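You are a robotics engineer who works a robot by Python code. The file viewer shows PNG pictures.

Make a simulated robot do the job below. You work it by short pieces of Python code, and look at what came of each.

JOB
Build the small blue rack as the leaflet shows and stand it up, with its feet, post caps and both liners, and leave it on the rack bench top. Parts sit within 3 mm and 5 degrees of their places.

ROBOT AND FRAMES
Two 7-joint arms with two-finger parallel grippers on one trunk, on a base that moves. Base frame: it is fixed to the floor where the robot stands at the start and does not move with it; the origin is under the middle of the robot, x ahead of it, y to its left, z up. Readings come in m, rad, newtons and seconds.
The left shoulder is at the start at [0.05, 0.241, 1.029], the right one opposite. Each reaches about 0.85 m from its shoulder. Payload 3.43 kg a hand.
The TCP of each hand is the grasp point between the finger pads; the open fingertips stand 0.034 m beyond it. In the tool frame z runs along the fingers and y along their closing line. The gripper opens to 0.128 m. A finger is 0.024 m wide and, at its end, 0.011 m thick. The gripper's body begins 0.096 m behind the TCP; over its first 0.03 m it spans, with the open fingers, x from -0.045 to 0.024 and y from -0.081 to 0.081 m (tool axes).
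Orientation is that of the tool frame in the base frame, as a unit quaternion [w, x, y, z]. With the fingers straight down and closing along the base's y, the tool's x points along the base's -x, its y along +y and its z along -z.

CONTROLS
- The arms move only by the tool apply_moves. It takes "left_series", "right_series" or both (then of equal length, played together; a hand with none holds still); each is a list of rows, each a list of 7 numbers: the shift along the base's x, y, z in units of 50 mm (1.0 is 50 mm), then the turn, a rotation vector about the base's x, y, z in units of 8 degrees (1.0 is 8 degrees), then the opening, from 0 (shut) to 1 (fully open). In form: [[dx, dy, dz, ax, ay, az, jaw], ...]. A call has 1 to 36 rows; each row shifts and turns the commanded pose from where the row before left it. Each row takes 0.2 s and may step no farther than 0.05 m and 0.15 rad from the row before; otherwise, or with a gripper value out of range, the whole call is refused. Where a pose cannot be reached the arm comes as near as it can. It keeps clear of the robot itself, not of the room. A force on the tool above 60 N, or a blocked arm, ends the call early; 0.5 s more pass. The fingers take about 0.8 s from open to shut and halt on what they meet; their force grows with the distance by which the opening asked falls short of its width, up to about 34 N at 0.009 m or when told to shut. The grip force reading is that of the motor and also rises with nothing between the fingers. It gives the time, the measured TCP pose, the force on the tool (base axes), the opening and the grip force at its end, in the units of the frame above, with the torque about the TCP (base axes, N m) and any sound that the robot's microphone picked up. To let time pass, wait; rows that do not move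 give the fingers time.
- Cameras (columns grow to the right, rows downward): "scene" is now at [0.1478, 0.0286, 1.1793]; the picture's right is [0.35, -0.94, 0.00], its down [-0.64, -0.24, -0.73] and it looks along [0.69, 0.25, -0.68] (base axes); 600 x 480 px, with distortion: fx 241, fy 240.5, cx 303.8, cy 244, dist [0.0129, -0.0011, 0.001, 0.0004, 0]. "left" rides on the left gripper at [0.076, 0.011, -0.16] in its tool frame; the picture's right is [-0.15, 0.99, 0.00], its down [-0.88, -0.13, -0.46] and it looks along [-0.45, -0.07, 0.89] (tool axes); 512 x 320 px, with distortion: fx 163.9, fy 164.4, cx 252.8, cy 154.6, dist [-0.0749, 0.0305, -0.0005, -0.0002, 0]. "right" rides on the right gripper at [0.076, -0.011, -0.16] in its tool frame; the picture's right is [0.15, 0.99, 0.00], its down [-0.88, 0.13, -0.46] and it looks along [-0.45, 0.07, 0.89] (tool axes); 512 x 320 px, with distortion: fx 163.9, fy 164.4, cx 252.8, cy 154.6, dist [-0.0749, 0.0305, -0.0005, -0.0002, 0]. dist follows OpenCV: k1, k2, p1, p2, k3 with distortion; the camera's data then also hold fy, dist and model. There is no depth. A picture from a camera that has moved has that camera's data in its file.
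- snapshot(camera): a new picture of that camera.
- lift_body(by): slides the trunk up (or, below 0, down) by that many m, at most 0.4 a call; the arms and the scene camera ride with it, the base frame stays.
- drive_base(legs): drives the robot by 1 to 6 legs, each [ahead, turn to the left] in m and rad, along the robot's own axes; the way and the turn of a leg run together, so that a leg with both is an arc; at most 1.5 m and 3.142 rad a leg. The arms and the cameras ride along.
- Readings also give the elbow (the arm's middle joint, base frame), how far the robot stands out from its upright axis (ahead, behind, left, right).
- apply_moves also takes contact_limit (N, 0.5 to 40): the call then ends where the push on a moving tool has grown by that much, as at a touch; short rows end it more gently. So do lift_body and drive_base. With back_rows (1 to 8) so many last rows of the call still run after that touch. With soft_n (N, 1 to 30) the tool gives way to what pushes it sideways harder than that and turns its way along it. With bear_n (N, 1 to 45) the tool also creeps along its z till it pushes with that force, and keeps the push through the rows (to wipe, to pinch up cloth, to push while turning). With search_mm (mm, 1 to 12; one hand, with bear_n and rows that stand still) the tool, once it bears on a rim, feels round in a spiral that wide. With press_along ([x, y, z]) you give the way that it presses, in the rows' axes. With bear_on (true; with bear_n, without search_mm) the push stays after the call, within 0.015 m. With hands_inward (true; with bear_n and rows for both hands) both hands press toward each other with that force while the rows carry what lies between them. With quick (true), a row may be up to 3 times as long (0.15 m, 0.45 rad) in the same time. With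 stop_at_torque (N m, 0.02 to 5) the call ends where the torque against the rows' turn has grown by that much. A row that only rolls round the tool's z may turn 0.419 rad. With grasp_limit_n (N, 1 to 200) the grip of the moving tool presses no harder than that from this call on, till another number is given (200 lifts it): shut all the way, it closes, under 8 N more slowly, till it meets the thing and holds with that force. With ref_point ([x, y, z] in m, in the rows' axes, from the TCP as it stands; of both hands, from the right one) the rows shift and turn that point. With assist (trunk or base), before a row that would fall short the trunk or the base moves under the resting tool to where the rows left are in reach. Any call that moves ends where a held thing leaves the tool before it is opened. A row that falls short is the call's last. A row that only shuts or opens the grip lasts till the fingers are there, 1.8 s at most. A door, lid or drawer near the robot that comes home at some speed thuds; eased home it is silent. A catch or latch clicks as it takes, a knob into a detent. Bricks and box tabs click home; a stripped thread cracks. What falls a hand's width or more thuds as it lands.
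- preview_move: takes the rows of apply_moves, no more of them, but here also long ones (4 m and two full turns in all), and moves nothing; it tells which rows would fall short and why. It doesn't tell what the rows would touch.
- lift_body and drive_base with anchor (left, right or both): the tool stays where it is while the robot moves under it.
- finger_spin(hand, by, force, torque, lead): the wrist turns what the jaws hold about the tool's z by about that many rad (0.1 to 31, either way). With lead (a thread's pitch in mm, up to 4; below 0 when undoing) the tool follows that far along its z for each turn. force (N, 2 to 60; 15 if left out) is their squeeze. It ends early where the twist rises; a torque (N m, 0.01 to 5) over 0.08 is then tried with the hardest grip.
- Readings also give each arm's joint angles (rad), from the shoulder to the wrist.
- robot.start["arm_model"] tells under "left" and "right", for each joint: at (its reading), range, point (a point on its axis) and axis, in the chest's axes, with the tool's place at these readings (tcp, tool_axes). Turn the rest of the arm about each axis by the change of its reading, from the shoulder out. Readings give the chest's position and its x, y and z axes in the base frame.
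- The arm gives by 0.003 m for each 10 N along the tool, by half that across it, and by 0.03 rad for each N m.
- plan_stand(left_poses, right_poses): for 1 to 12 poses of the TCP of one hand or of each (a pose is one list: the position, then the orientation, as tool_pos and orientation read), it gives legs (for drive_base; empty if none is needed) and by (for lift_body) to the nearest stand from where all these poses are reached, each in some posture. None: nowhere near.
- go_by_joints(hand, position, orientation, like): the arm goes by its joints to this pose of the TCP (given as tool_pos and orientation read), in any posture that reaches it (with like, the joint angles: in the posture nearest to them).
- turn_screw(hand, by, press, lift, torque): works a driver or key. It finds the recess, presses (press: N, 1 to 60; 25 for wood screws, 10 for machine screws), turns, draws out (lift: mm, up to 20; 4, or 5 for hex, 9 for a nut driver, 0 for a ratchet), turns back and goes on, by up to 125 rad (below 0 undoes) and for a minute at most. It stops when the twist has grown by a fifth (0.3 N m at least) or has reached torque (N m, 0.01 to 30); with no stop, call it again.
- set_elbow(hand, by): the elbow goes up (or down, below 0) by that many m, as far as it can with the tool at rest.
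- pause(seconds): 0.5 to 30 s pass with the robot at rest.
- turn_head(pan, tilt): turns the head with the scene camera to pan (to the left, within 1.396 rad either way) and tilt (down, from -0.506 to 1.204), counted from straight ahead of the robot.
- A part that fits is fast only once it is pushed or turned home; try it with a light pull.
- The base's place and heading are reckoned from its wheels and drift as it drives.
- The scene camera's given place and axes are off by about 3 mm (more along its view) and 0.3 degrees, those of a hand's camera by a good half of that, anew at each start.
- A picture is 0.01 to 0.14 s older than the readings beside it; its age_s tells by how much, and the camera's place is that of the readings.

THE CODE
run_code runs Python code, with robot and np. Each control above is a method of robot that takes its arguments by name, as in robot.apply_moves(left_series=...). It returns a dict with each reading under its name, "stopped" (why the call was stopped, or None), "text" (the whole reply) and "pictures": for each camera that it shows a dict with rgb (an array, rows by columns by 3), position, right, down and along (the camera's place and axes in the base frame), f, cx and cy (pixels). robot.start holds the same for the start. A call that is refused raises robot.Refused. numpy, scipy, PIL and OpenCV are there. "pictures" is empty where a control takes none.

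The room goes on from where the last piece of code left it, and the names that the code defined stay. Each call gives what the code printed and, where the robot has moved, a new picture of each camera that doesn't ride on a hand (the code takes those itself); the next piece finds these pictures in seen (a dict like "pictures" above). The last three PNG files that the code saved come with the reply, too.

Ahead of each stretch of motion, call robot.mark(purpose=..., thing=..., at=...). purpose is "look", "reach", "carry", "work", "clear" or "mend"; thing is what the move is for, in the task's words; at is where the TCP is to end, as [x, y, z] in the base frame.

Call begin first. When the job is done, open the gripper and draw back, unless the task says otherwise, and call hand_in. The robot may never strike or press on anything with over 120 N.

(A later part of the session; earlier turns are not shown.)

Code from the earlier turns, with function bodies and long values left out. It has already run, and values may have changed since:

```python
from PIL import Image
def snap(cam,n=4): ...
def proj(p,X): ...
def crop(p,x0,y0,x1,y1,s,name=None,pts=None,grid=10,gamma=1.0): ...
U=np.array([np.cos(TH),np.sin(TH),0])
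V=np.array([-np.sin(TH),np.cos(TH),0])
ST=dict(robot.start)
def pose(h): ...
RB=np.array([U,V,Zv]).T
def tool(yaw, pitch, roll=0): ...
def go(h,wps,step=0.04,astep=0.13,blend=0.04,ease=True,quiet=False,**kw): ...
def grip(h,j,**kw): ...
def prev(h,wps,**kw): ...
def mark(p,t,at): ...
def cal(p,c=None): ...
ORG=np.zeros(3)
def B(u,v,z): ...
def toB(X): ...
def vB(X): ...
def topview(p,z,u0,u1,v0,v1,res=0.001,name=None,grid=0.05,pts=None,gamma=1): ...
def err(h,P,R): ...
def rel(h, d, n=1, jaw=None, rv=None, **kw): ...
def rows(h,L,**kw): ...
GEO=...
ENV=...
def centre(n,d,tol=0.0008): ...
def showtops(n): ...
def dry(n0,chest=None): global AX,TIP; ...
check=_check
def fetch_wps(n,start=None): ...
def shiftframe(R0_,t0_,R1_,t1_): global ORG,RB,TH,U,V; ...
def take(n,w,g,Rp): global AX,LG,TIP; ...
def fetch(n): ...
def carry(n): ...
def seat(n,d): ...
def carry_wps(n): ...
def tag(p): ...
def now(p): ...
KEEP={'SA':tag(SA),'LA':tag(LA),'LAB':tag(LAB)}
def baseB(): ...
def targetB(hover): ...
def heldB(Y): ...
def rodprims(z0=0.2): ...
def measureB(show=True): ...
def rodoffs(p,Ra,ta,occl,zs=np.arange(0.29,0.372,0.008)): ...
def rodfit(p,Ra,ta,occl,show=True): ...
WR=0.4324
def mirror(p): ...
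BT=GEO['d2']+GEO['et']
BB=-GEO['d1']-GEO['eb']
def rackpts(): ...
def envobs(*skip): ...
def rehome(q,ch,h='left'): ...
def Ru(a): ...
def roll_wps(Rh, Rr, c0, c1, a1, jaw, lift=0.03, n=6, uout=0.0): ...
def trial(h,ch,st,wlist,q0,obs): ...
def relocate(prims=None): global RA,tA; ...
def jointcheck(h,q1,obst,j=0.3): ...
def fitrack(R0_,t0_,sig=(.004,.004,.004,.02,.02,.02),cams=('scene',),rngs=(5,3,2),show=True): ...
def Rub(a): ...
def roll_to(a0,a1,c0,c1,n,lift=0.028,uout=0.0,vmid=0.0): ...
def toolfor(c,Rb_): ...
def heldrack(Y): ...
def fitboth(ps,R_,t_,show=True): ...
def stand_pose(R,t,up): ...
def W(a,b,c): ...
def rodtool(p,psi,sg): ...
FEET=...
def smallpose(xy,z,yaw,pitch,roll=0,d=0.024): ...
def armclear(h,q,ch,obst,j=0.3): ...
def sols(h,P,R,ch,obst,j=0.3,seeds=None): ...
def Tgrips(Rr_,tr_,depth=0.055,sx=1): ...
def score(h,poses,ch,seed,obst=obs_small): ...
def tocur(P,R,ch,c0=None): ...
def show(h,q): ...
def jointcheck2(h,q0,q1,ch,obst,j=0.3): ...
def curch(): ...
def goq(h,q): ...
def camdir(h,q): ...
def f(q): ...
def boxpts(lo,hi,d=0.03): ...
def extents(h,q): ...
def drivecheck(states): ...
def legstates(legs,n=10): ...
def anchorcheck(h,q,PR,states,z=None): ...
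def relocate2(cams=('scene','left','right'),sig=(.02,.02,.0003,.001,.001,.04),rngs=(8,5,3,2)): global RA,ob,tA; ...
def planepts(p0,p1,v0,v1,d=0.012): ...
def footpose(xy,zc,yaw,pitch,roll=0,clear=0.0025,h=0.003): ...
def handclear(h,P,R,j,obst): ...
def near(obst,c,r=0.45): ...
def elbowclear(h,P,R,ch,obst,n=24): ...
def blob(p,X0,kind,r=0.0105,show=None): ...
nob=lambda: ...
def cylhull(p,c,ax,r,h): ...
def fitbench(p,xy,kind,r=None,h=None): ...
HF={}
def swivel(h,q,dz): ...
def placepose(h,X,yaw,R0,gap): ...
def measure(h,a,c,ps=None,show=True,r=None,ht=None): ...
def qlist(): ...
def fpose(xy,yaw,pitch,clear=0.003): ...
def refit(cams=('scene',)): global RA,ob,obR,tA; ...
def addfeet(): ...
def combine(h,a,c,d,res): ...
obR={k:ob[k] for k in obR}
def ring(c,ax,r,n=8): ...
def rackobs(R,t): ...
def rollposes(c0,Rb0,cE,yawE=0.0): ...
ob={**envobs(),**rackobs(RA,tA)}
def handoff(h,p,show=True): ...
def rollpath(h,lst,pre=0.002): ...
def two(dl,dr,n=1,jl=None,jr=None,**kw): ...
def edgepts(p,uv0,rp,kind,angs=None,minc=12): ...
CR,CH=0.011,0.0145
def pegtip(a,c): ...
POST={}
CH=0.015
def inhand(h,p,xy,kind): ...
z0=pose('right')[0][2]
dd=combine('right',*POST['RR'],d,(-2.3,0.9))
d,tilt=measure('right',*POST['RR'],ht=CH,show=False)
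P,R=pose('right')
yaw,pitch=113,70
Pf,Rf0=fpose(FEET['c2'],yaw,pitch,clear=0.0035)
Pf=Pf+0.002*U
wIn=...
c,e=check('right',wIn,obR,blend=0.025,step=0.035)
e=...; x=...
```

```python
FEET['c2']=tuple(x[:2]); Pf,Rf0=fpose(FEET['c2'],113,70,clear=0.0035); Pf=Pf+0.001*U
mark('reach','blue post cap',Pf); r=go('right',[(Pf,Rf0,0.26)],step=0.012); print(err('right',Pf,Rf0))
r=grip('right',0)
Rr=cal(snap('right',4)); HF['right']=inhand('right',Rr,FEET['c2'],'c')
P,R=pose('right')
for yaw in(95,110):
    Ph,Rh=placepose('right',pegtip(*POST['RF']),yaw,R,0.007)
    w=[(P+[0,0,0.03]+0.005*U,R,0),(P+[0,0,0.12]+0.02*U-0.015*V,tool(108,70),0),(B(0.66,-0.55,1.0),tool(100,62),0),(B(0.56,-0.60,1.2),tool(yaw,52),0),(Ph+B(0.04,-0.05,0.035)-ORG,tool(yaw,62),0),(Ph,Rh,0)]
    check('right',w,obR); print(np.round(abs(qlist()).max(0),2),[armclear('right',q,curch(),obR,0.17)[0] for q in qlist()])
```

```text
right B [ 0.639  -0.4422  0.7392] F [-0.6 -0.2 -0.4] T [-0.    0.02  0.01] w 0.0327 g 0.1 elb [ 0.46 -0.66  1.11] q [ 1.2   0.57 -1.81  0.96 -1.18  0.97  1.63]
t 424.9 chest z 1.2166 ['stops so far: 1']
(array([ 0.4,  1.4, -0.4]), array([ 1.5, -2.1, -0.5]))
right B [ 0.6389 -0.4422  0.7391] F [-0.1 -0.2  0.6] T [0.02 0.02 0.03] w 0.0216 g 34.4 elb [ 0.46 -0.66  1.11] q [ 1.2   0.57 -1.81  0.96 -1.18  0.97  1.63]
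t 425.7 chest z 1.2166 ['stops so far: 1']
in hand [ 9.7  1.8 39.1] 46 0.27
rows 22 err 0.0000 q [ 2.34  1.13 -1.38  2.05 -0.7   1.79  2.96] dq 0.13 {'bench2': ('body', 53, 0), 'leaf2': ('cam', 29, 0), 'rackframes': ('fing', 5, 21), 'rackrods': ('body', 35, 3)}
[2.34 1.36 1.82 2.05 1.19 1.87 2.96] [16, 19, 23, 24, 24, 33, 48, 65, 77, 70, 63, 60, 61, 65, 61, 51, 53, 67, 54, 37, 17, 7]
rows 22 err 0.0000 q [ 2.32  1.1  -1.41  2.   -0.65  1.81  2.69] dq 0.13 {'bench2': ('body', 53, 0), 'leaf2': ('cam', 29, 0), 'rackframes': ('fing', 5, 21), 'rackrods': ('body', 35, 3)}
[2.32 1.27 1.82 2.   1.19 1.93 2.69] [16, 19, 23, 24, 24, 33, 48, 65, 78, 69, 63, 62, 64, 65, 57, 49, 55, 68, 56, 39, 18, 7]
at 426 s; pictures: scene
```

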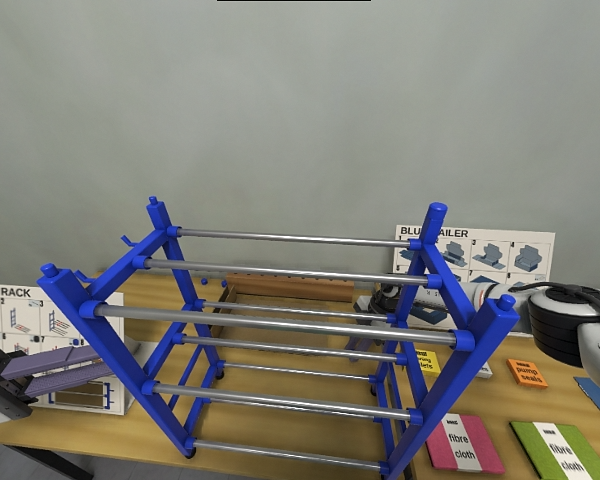

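```python
rp_=prev('right',w)
if 'every row' in rp_['text']:
    mark('carry','blue post cap',Ph); go('right',w); print(err('right',Ph,Rh)); d,tilt=measure('right',*POST['RF'],ht=CH)
```

```text
22 every row is in reach
right B [ 0.3843 -0.493   1.2706] F [ 0.7 -0.1 -0.2] T [ 0.   -0.03  0.01] w 0.0216 g 34.2 elb [ 0.35 -0.81  1.33] q [ 2.34  1.09 -1.44  1.99 -0.65  1.81  2.68]
t 430.6 chest z 1.2137 ['stops so far: 1']
(array([ 0.9,  1. , -3. ]), array([-2. ,  2.7,  0.6]))
fit n [225] rms 0.44 [-0.8  2.8 -0.8  1.8  1.1  2.5] sd [0.3 0.4 0.4 1.3 1.5 2.7]
mouth-peg (mm) [ 2.  -0.9  6.1] tilt (mrad) [0.1 5.8] peg shift [-0.8  2.8 -0.8]
at 431 s; pictures: scene, m.png
```

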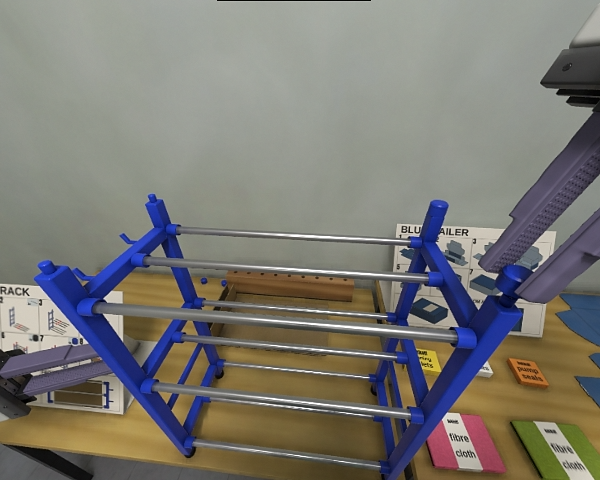

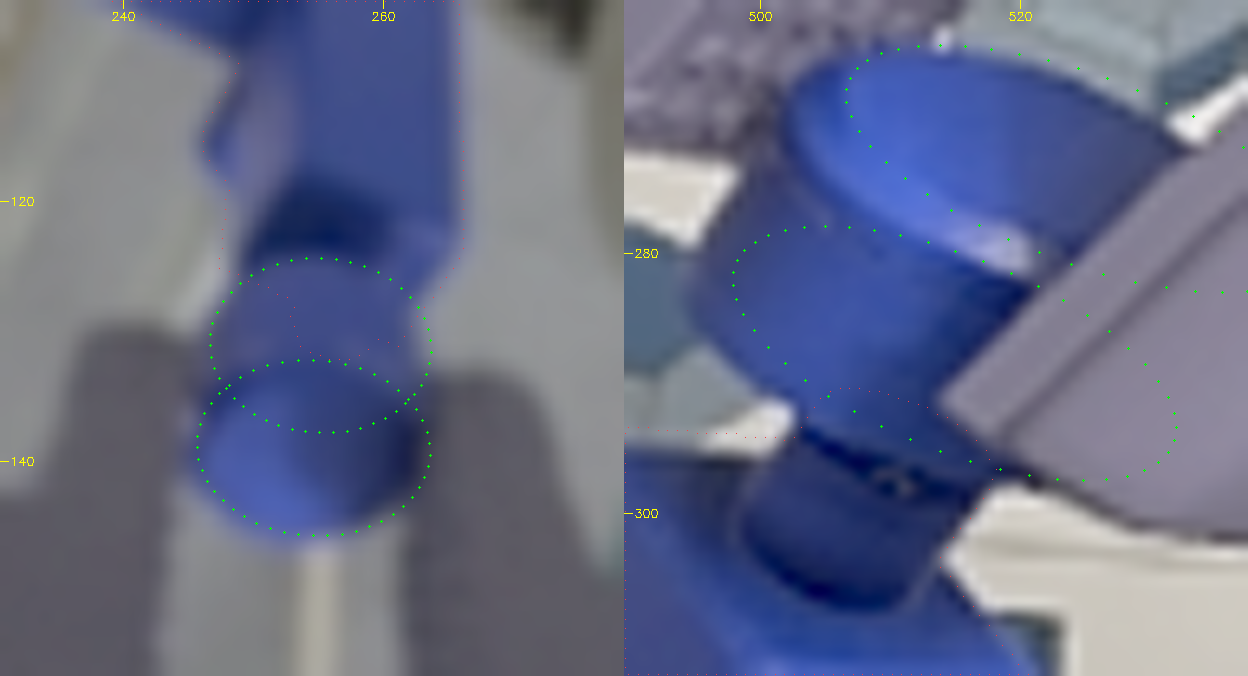

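```python
import inspect
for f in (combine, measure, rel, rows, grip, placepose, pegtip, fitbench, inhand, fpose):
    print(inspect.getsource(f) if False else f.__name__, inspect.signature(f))
d=measure('right',*POST['RF'],ht=CH)
print(d)
dd=combine('right',*POST['RF'],d,(-4,1))
print(dd)
```

```text
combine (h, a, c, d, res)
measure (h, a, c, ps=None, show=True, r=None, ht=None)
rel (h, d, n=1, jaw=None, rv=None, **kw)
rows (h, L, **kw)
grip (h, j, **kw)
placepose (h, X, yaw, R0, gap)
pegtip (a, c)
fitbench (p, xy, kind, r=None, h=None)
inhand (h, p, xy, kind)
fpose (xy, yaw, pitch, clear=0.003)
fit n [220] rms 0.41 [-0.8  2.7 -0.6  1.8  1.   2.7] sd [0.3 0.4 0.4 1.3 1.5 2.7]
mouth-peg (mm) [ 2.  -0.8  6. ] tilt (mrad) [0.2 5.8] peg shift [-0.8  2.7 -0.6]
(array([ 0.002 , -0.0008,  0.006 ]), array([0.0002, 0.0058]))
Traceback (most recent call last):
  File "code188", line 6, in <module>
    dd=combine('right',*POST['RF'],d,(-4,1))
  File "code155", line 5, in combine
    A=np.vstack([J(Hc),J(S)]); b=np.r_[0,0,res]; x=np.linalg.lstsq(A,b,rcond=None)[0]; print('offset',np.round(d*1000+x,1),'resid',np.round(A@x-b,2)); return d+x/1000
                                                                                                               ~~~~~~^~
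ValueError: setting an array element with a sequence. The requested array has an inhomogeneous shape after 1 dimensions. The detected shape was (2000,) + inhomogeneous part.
at 431 s; pictures: m.png
```

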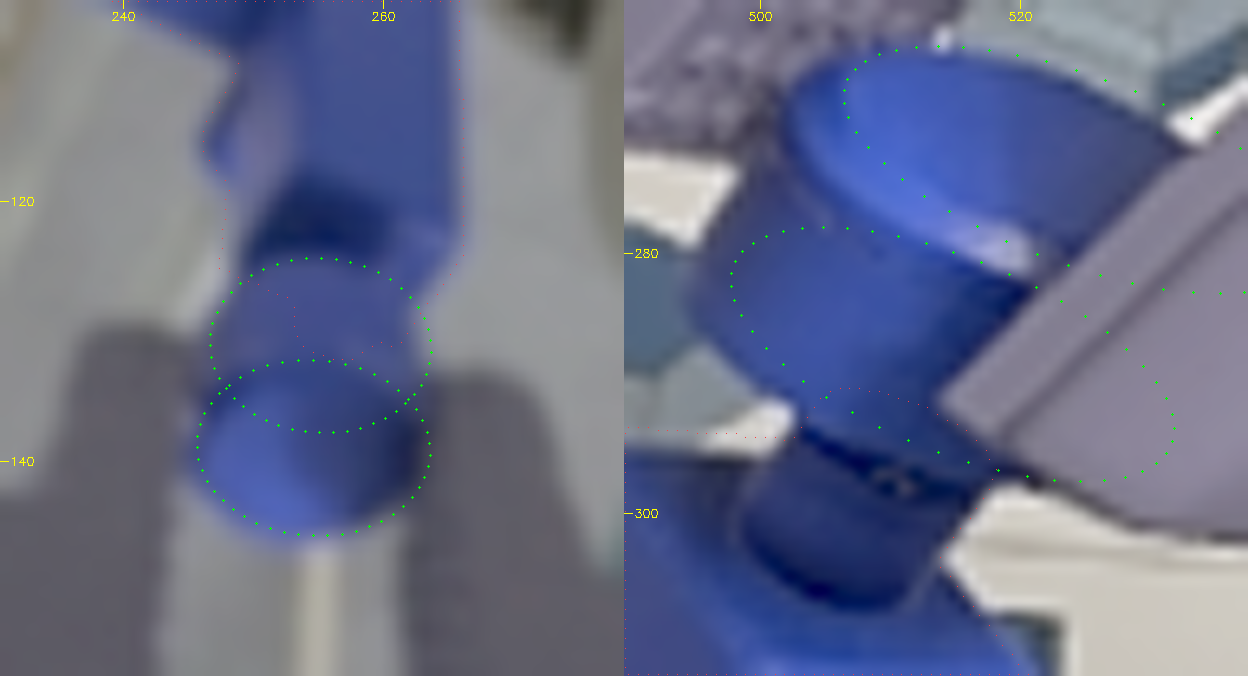

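```python
dd=combine('right',*POST['RF'],d[0],(-4,1))
print(dd)
```

```text
offset [2.1 1.2 4.2] resid [-0.74  0.17  0.25  0.29]
[0.0021 0.0012 0.0042]
at 431 s; pictures: none, as the robot has not moved
```

```python
P,R=pose('right')
mark('work','post cap on right-front post',P+RB@np.array([-dd[0],-dd[1],-0.014]))
rel('right',(-dd[0],-dd[1],-0.001),n=2)
r=rows('right',[(0,0,0)]*2,bear_n=12,press_along=[0,0,-1],search_mm=3)
print(r['text'][:700])
print(toB(pose('right')[0]))
```

```text
right B [ 0.3821 -0.4945  1.2736] F [ 0.2 -0.2 -1.1] T [0.03 0.02 0.01] w 0.0216 g 34.2 elb [ 0.35 -0.81  1.33] q [ 2.34  1.1  -1.43  1.99 -0.64  1.82  2.68]
t 431.2 chest z 1.2137 ['stops so far: 1']
STOPPED stopped in row 2 (right hand): it sank and bears again, or is held from two sides; the commanded pose is now the measured one
right B [ 0.3805 -0.4931  1.2566] F [0.5 0.5 1.4] T [-0.01  0.01  0.04] w 0.0216 g 33.8 elb [ 0.35 -0.82  1.32] q [ 2.31  1.13 -1.44  2.04 -0.66  1.78  2.68]
t 434.1 chest z 1.2135 ['the right tool went since the first touch: [-0.0001, 0.0001, 0.0001]', 'heard: snap', 'stops so far: 1']
time_s: 434.1
left_tool_pos: [0.3915, 0.139, 1.0004]
left_orientation: [0.233, -0.234, 0.669, -0.666]
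left_ft_force: [0.4, -0.1, 0.3]
left_mean force: [-0.04, 0.0, -0.16]
left_ft_torque: [-0.02, -0.02, 0.06]
left_gripper_width: 0.0357
left_finger_force: 0.2
left_joint angles: [1.344, 1.288, -2.004, 1.4, 0.195, 1.381, 2.478]
left_elbow: [0.0325, 0.2028, 1.1813]
right_tool_pos: [0.5226, -0.3679, 1.2566]
right_orientation: [-0.079, 0.88, -0.441, -0.157]
right_ft_force: [0.3, 0.6, 1.4]
right_mean force: [-0.24, -0.21, 3.6]
right_ft_torque: [-0.01, 0.01, 0.04]
right_gripper_width: 0.0216
right_finger_force: 33.8
right_joint angles: [2.314, 1.127, -1.435, 2.042, -0.661, 1.782, 2.677]
right_elbow: 
[ 0.3805 -0.4931  1.2566]
at 434 s; pictures: scene
```

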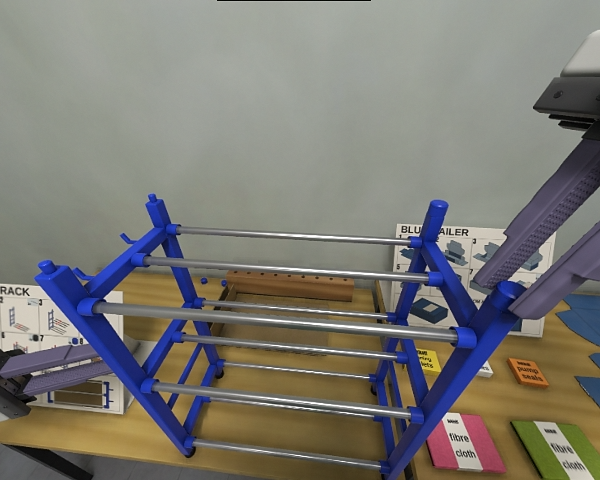

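```python
P,R=pose('right')
mark('clear','post cap on right-front post',P+[0,0,0.04])
rows('right',[(0,0,0,0.24),(0,0,0,0.28),(0,0,0.012,0.28),(0,0,0.02,0.28),(0,0,0.01,0.28)])
S=cal(snap('scene',5)); KEEP['cap2']=tag([S]) if False else S
print(list(KEEP.keys())); print({k:(len(v[0]),v[1]) for k,v in ob.items()})
```

```text
right B [ 0.3806 -0.495   1.2969] F [ 0.3  0.3 -0.2] T [ 0.01 -0.   -0.04] w 0.0355 g 0.1 elb [ 0.35 -0.81  1.33] q [ 2.36  1.05 -1.4   1.92 -0.61  1.86  2.7 ]
t 436.2 chest z 1.2137 ['stops so far: 1']
<lambda> ()
['SA', 'LA', 'LAB', 'SF', 'LF', 'LB0', 'SF2', 'LF2', 'pop', 'rear1', 'rear2', 'aisle', 'pre', 'tg', 'corner', 'corner2', 'liner1', 'lowscene', 'upright', 'cap2']
{'leaflet': (766, 0), 'wall': (2800, 0), 'stand': (552, 0), 'tabs': (216, 0), 'bench': (1512, 0), 'bench2': (1104, 0), 'rear': (1460, 0), 'leaf2': (650, 0), 'rackrods': (414, 0.006), 'rackframes': (442, 0.011)}
at 436 s; pictures: scene
```

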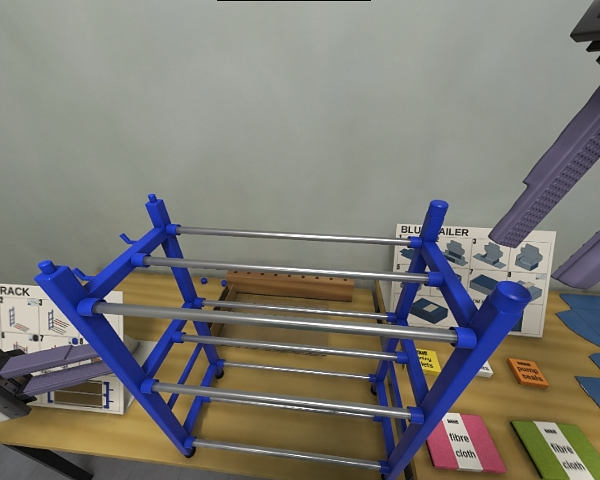

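```python
for k,v in KEEP.items():
    L=v if isinstance(v,(list,tuple)) else [v]
    for i,p in enumerate(L):
        try: print(k,i,p['rgb'].shape,np.round(toB(now(p)['position']),3),np.round(vB(now(p)['along']),2))
        except Exception as e: print(k,i,'ERR',e)
```

```text
SA 0 (480, 600, 3) [ 0.232 -0.202  1.358] [ 0.72  0.1  -0.69]
LA 0 (320, 512, 3) [0.497 0.028 1.324] [ 0.7   0.04 -0.71]
LAB 0 (320, 512, 3) [ 0.541 -0.051  0.94 ] [ 0.81 -0.43 -0.4 ]
SF 0 (480, 600, 3) [ 0.218 -0.066  1.358] [ 0.73  0.02 -0.69]
LF 0 (320, 512, 3) [0.51  0.13  1.324] [ 0.71 -0.05 -0.71]
LB0 0 (320, 512, 3) [0.652 0.333 0.96 ] [ 0.61 -0.05 -0.79]
SF2 0 (480, 600, 3) [ 0.218 -0.066  1.355] [ 0.73  0.02 -0.69]
LF2 0 (320, 512, 3) [0.463 0.315 1.226] [ 0.79  0.22 -0.57]
pop 0 (480, 600, 3) [ 0.07  -0.043  1.357] [ 0.68 -0.25 -0.69]
pop 1 (320, 512, 3) [ 0.285 -0.209  0.931] [ 0.89 -0.45  0.08]
pop 2 (320, 512, 3) [0.437 0.224 1.226] [ 0.82 -0.08 -0.57]
rear1 0 (480, 600, 3) [-0.09  -0.051  1.361] [-0.38 -0.66 -0.65]
rear2 0 (320, 512, 3) [ 0.05  -0.408  1.118] [-0.11  0.52 -0.85]
aisle 0 (480, 600, 3) [-0.085 -0.091  1.367] [ 0.18 -0.79 -0.58]
pre 0 (480, 600, 3) [ 0.035 -0.402  1.368] [ 0.8   0.16 -0.58]
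pre 1 (320, 512, 3) [0.314 0.051 1.018] [ 0.84  0.05 -0.54]
pre 2 (320, 512, 3) [ 0.455 -0.741  1.004] [ 0.43  0.74 -0.51]
tg 0 (480, 600, 3) [ 0.224 -0.332  1.365] [ 0.82  0.1  -0.57]
tg 1 (320, 512, 3) [0.317 0.05  1.018] [ 0.84  0.05 -0.55]
tg 2 (320, 512, 3) [ 0.456 -0.74   1.003] [ 0.43  0.74 -0.51]
corner 0 (320, 512, 3) [ 0.703 -0.57   0.919] [-0.12  0.45 -0.88]
corner2 0 (320, 512, 3) [ 0.715 -0.547  0.901] [ 0.15  0.64 -0.76]
liner1 0 (320, 512, 3) [ 0.628 -0.517  1.065] [ 0.67  0.13 -0.73]
lowscene 0 (480, 600, 3) [ 0.212 -0.296  1.23 ] [ 0.77  0.3  -0.57]
upright 0 (480, 600, 3) [ 0.225 -0.337  1.372] [ 0.82  0.08 -0.57]
cap2 0 ERR 'frame'
at 436 s; pictures: none, as the robot has not moved
```

```python
KEEP['cap2']=[tag(KEEP['cap2'])]
K=lambda k,i=0: now((KEEP[k] if isinstance(KEEP[k],(list,tuple)) else [KEEP[k]])[i])
ims=[topview(K(k,i),0.705,0.58,0.93,-0.47,0.2,res=0.001,gamma=0.7) for k,i in (('SA',0),('LA',0),('LAB',0),('SF',0))]
Image.fromarray(np.vstack([np.hstack(ims[:2]),np.hstack(ims[2:])])).save('a.png')
ims=[topview(K(k,i),0.705,0.58,0.93,-0.47,0.2,res=0.001,gamma=0.7) for k,i in (('liner1',0),('lowscene',0),('corner2',0),('tg',1))]
Image.fromarray(np.vstack([np.hstack(ims[:2]),np.hstack(ims[2:])])).save('b.png')
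L=cal(snap('left',5)); crop(L,0,0,512,320,2.5,'c.png',grid=50)
```

```text
at 436 s; pictures: a.png, b.png, c.png
```

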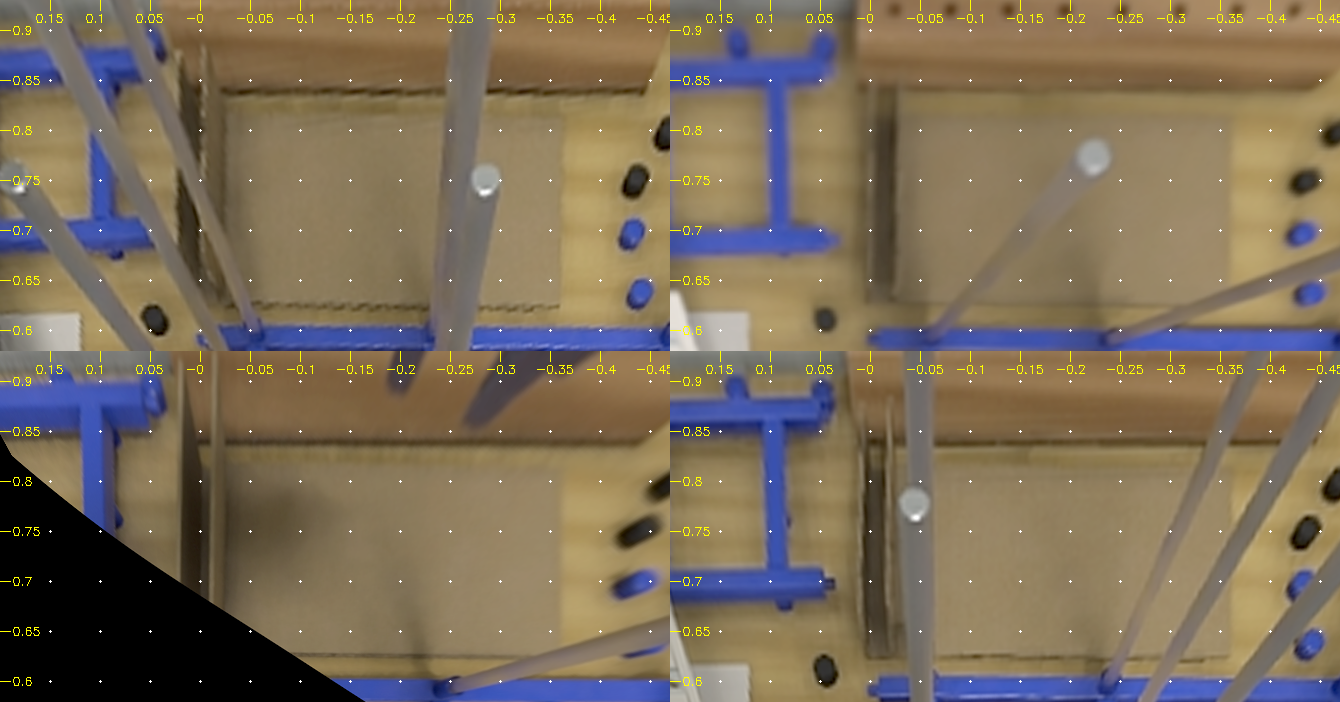

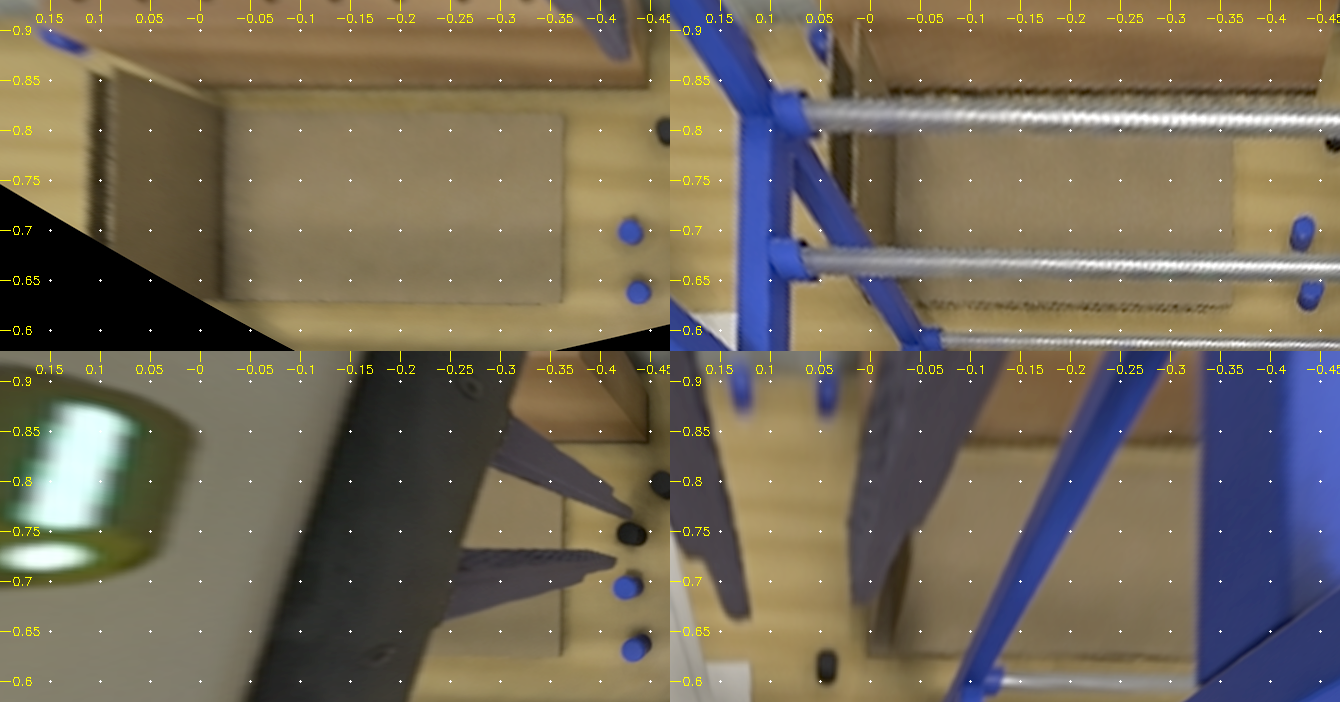

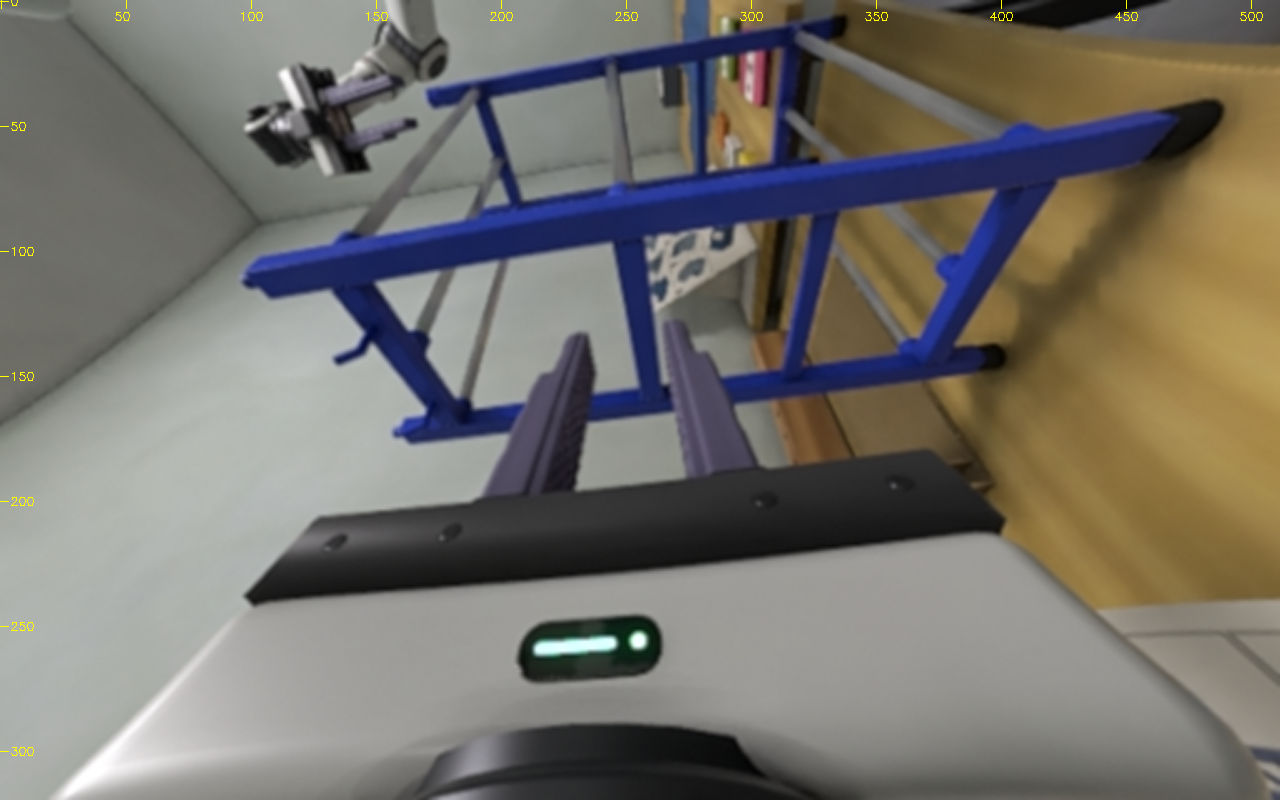

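```python
import os
print([f for f in os.listdir('.') if f.endswith('.png')])
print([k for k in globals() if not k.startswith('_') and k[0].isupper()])
crop(K('LB0'),0,0,512,320,2.5,'a.png',grid=50)
crop(K('LF2'),0,0,512,320,2.5,'b.png',grid=50)
crop(K('SF2'),0,0,600,480,2,'c.png',grid=50)
```

```text
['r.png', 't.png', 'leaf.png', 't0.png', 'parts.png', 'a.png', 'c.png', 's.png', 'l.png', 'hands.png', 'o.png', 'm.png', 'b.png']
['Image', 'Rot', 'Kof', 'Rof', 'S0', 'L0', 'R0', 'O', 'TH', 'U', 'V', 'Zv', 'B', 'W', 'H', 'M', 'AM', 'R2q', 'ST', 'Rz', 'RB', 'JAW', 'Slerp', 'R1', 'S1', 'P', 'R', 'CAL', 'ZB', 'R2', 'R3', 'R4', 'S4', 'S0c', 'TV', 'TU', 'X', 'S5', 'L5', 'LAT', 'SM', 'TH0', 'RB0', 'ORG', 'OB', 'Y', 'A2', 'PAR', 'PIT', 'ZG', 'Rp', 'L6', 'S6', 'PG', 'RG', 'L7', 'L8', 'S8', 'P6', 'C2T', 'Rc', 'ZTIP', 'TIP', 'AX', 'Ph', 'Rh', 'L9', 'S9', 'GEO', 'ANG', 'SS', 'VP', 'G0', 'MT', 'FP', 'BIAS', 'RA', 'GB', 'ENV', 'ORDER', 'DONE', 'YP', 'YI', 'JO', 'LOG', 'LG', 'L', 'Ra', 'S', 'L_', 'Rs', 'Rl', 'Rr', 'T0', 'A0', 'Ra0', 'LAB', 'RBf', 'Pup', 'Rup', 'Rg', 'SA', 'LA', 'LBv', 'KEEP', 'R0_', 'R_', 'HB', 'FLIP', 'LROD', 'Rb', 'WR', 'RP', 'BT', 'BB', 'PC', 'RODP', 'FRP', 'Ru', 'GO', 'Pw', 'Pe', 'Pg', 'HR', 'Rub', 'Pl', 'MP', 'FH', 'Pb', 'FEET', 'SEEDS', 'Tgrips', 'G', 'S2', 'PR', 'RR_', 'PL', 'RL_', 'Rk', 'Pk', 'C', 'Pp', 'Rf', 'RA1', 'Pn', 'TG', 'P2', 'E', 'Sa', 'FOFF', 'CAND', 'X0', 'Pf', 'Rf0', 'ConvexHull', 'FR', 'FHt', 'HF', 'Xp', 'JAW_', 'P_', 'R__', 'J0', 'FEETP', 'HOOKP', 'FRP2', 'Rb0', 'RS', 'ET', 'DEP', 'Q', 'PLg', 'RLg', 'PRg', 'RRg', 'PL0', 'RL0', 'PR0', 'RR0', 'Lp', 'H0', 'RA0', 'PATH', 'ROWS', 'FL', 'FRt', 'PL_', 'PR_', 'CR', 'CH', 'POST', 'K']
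at 436 s; pictures: a.png, b.png, c.png
```

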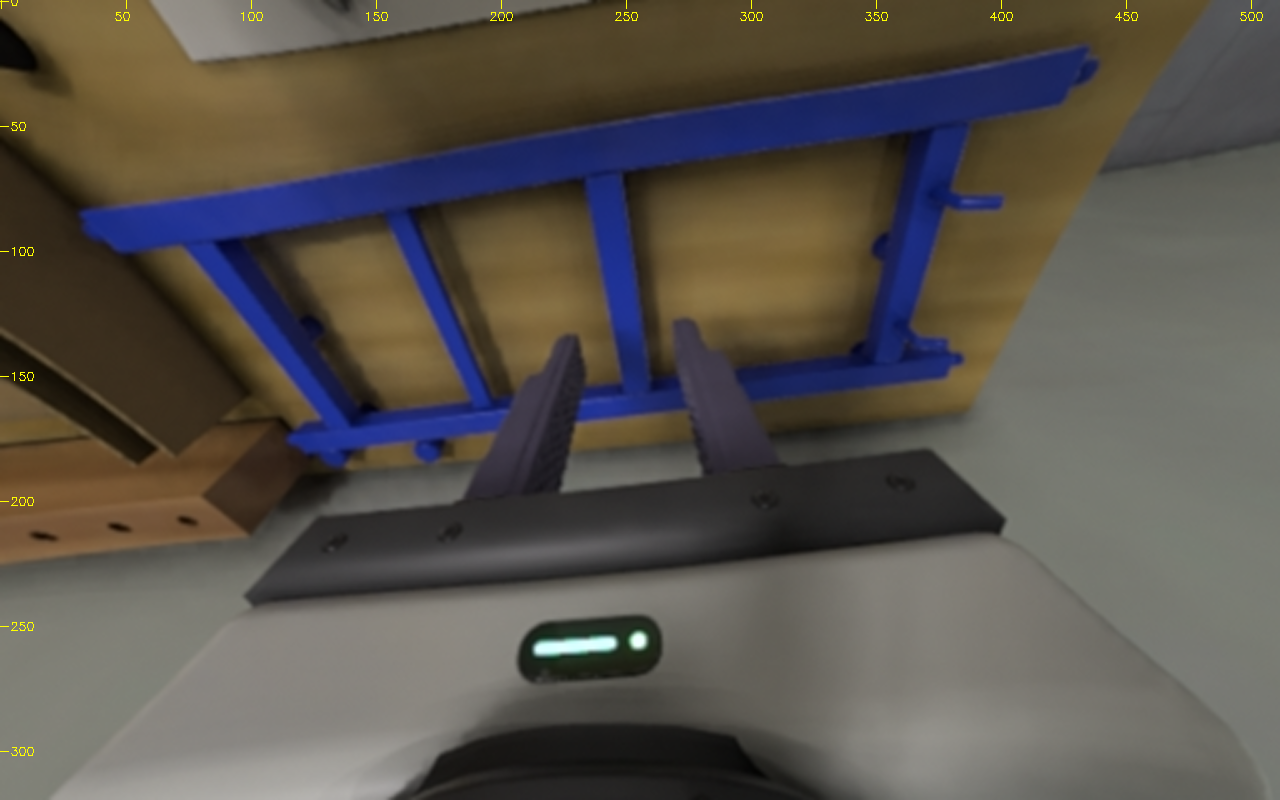

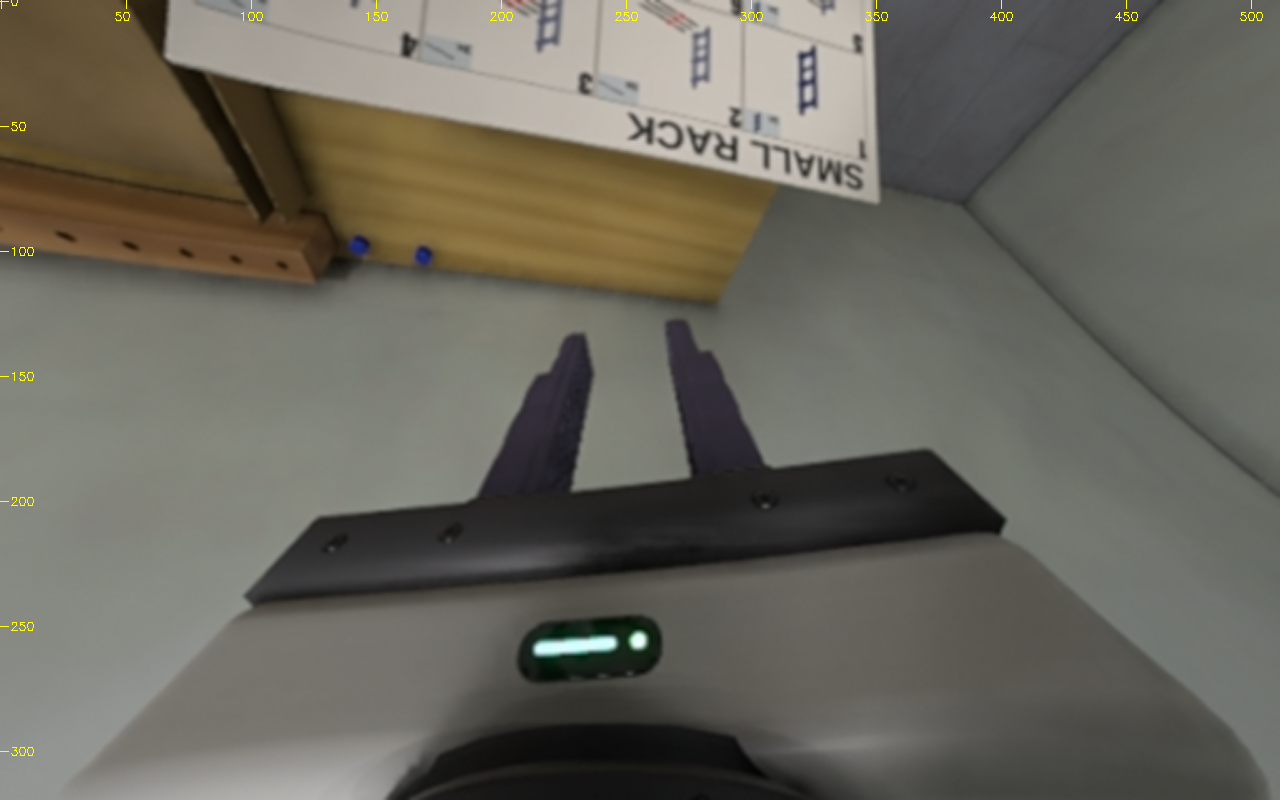

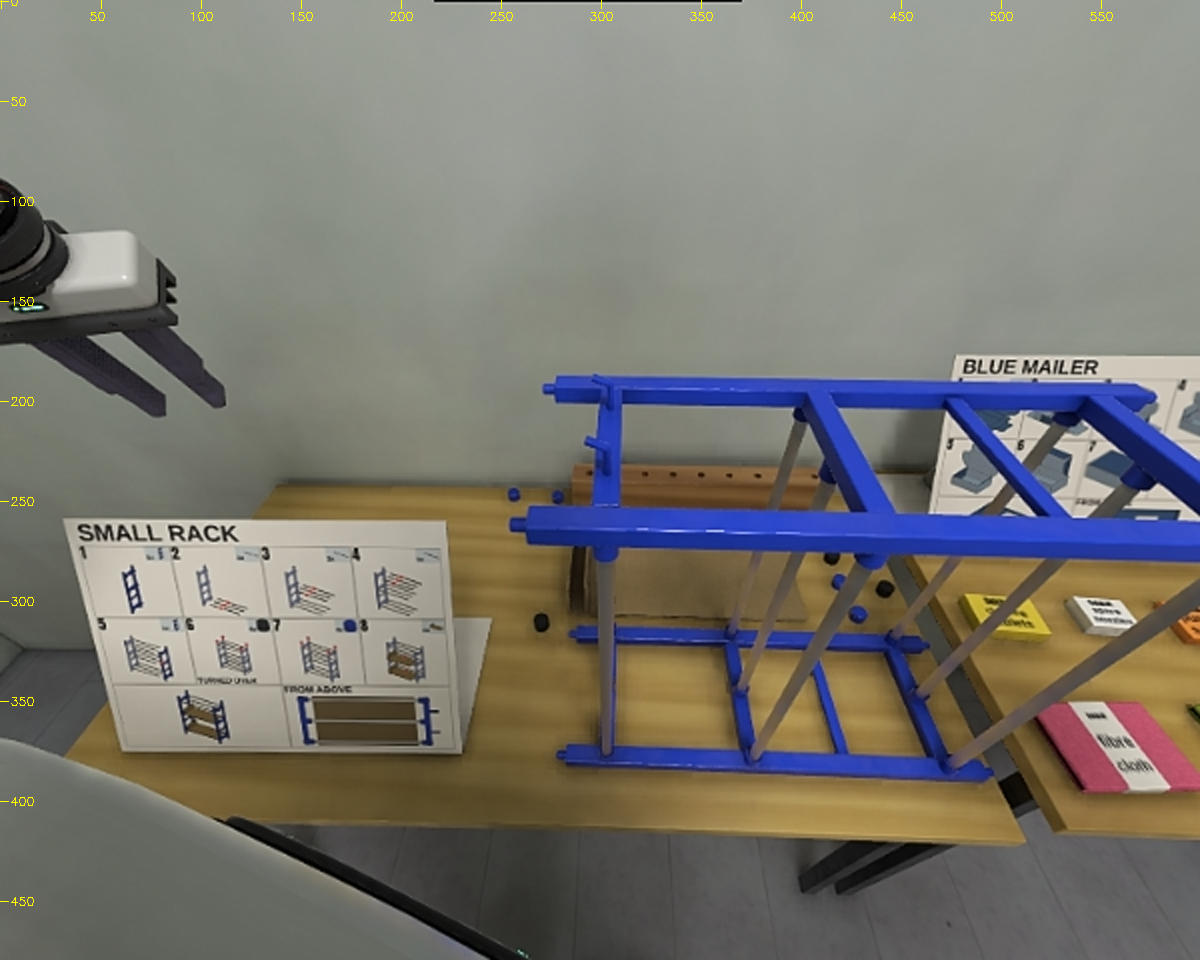

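View leaf.png

```text
The path leaf.png is not an absolute path, it should start with `/`. Maybe you meant /leaf.png?
```

```python
print(os.getcwd())
im=Image.open('leaf.png'); print(im.size); im.save('a.png')
crop(K('SF2'),50,300,240,385,7,'b.png',grid=0)
```

```text
/workdir/runs/start0
(1500, 1020)
at 436 s; pictures: a.png, b.png
```

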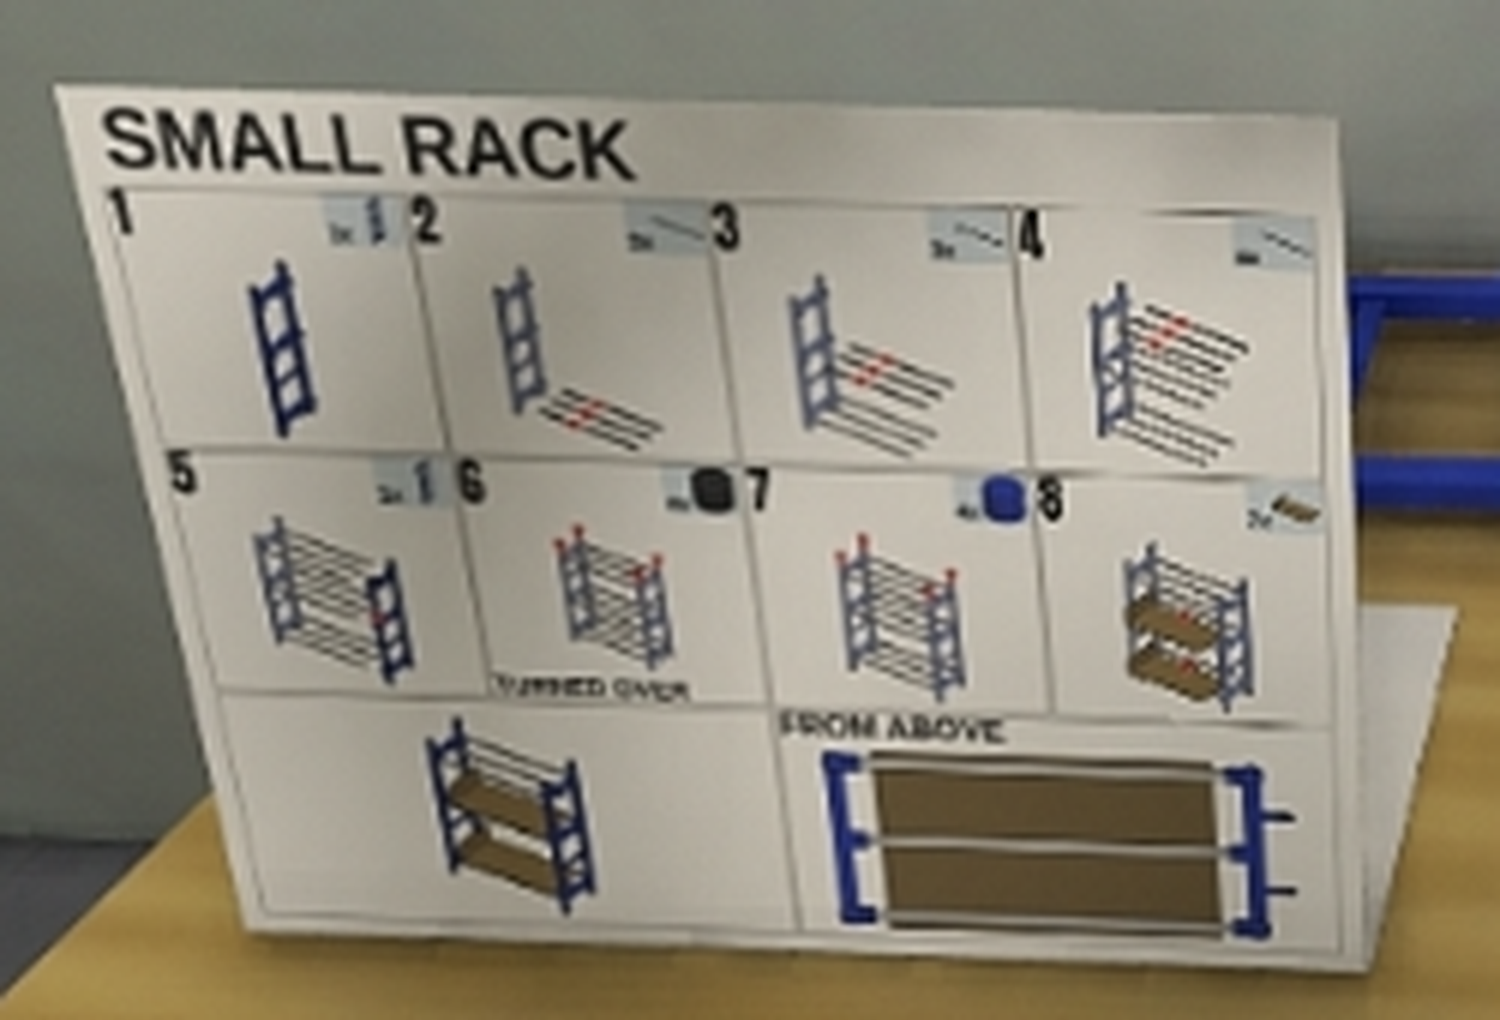

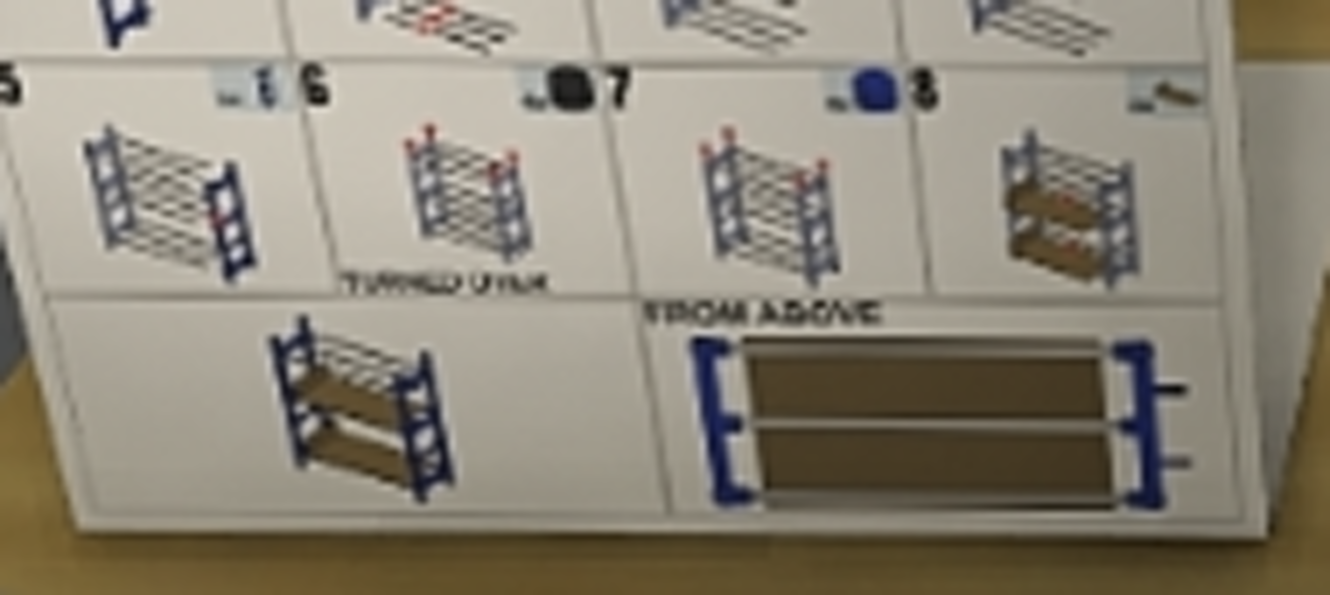

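```python
for k,i in (('LF2',0),('SF2',0),('tg',1),('pre',1),('LB0',0),('cap2',0),('upright',0)):
    p=K(k,i)
    for xy in ((0.877,0.042),(0.877,0.13)):
        try: x,n,e=fitbench(p,xy,'c',CR,CH); print(k,np.round(x[:2],4),n,round(e,2))
        except Exception as ex: print(k,'ERR',ex)
def boxw(p,c,w,h,s,pts=None,g=0.7):
    uv=proj(p,B(*c))[0]; return crop(p,uv[0]-w,uv[1]-h,uv[0]+w,uv[1]+h,s,pts=None if pts is None else proj(p,np.array([B(*x) for x in pts])),gamma=g)
pts=[(u,0.013,z) for u in(0.842,0.89) for z in(0.7,0.785)]+[(0.912,v,0.7) for v in (0.05,0.1,0.15)]
ims=[boxw(K(k,i),(0.87,0.04,0.73),40,28,8,pts) for k,i in (('LF2',0),('SF2',0),('LB0',0),('tg',1))]
Image.fromarray(np.vstack([np.hstack(ims[:2]),np.hstack(ims[2:])])).save('a.png')
print([ (k,ST[k]) for k in ST if 'stands' in k or 'trunk' in k]); print(GEO, WR, BT, BB)
for k,v in ENV.items(): print(k,np.round(v.min(0),3),np.round(v.max(0),3))
```

```text
LF2 [0.8811 0.0473] 48 0.09
LF2 [0.8855 0.1326] 48 0.1
SF2 [0.8812 0.0467] 48 0.15
SF2 [0.8853 0.1321] 48 0.05
tg [0.8832 0.0432] 48 0.08
tg [0.8886 0.1287] 48 0.09
pre [0.8846 0.0449] 48 0.11
pre [0.8886 0.1301] 48 0.09
LB0 [0.8684 0.0471] 35 0.71
LB0 [0.8861 0.1334] 33 0.15
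cap2 [0.8822 0.0463] 48 0.14
cap2 [0.8866 0.1297] 48 0.06
upright [0.8821 0.0462] 48 0.14
upright [0.8864 0.1296] 48 0.08
[('trunk travel left (down, up)', [-0.384, 0.017]), ('stands out', [0.452, 0.28, 0.591, 0.567])]
{'du': np.float64(0.082178140758045), 'd1': np.float64(0.23057623919402498), 'd2': np.float64(0.1754771806750228), 'pw': np.float64(0.021238697164898748), 'ph': np.float64(0.013958699011998765), 'eb': np.float64(0.04446379133799185), 'et': np.float64(0.04941652195706727), 'pr': np.float64(0.00449655318739816), 'pl': np.float64(0.010596147820145311), 'rw': np.float64(0.018701073934814846), 'rh': np.float64(0.014508161519237808), 'qb': np.float64(-0.11540474546059809), 'qw': np.float64(0.01490690555470333), 'qh': np.float64(0.001833463732120879), 'sr': np.float64(0.008722808625525144), 'st': np.float64(0.03115818028847666)} 0.4324 0.22489370263209008 -0.2750400305320168
leaflet [0.427 0.122 0.7  ] [0.62  0.547 0.965]
wall [ 0.912 -0.7    0.7  ] [0.912 0.7   1.5  ]
stand [ 0.842 -0.448  0.7  ] [0.888 0.013 0.785]
tabs [ 0.63  -0.022  0.7  ] [0.82  0.005 0.76 ]
bench [ 0.357 -0.525  0.7  ] [0.91 0.61 0.7 ]
bench2 [ 0.355 -0.9    0.735] [ 0.91  -0.531  0.779]
rear [-0.8  -0.62  0.4 ] [-0.42  0.45  1.09]
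leaf2 [ 0.708 -0.96   0.756] [ 0.862 -0.538  1.025]
at 436 s; pictures: a.png
```

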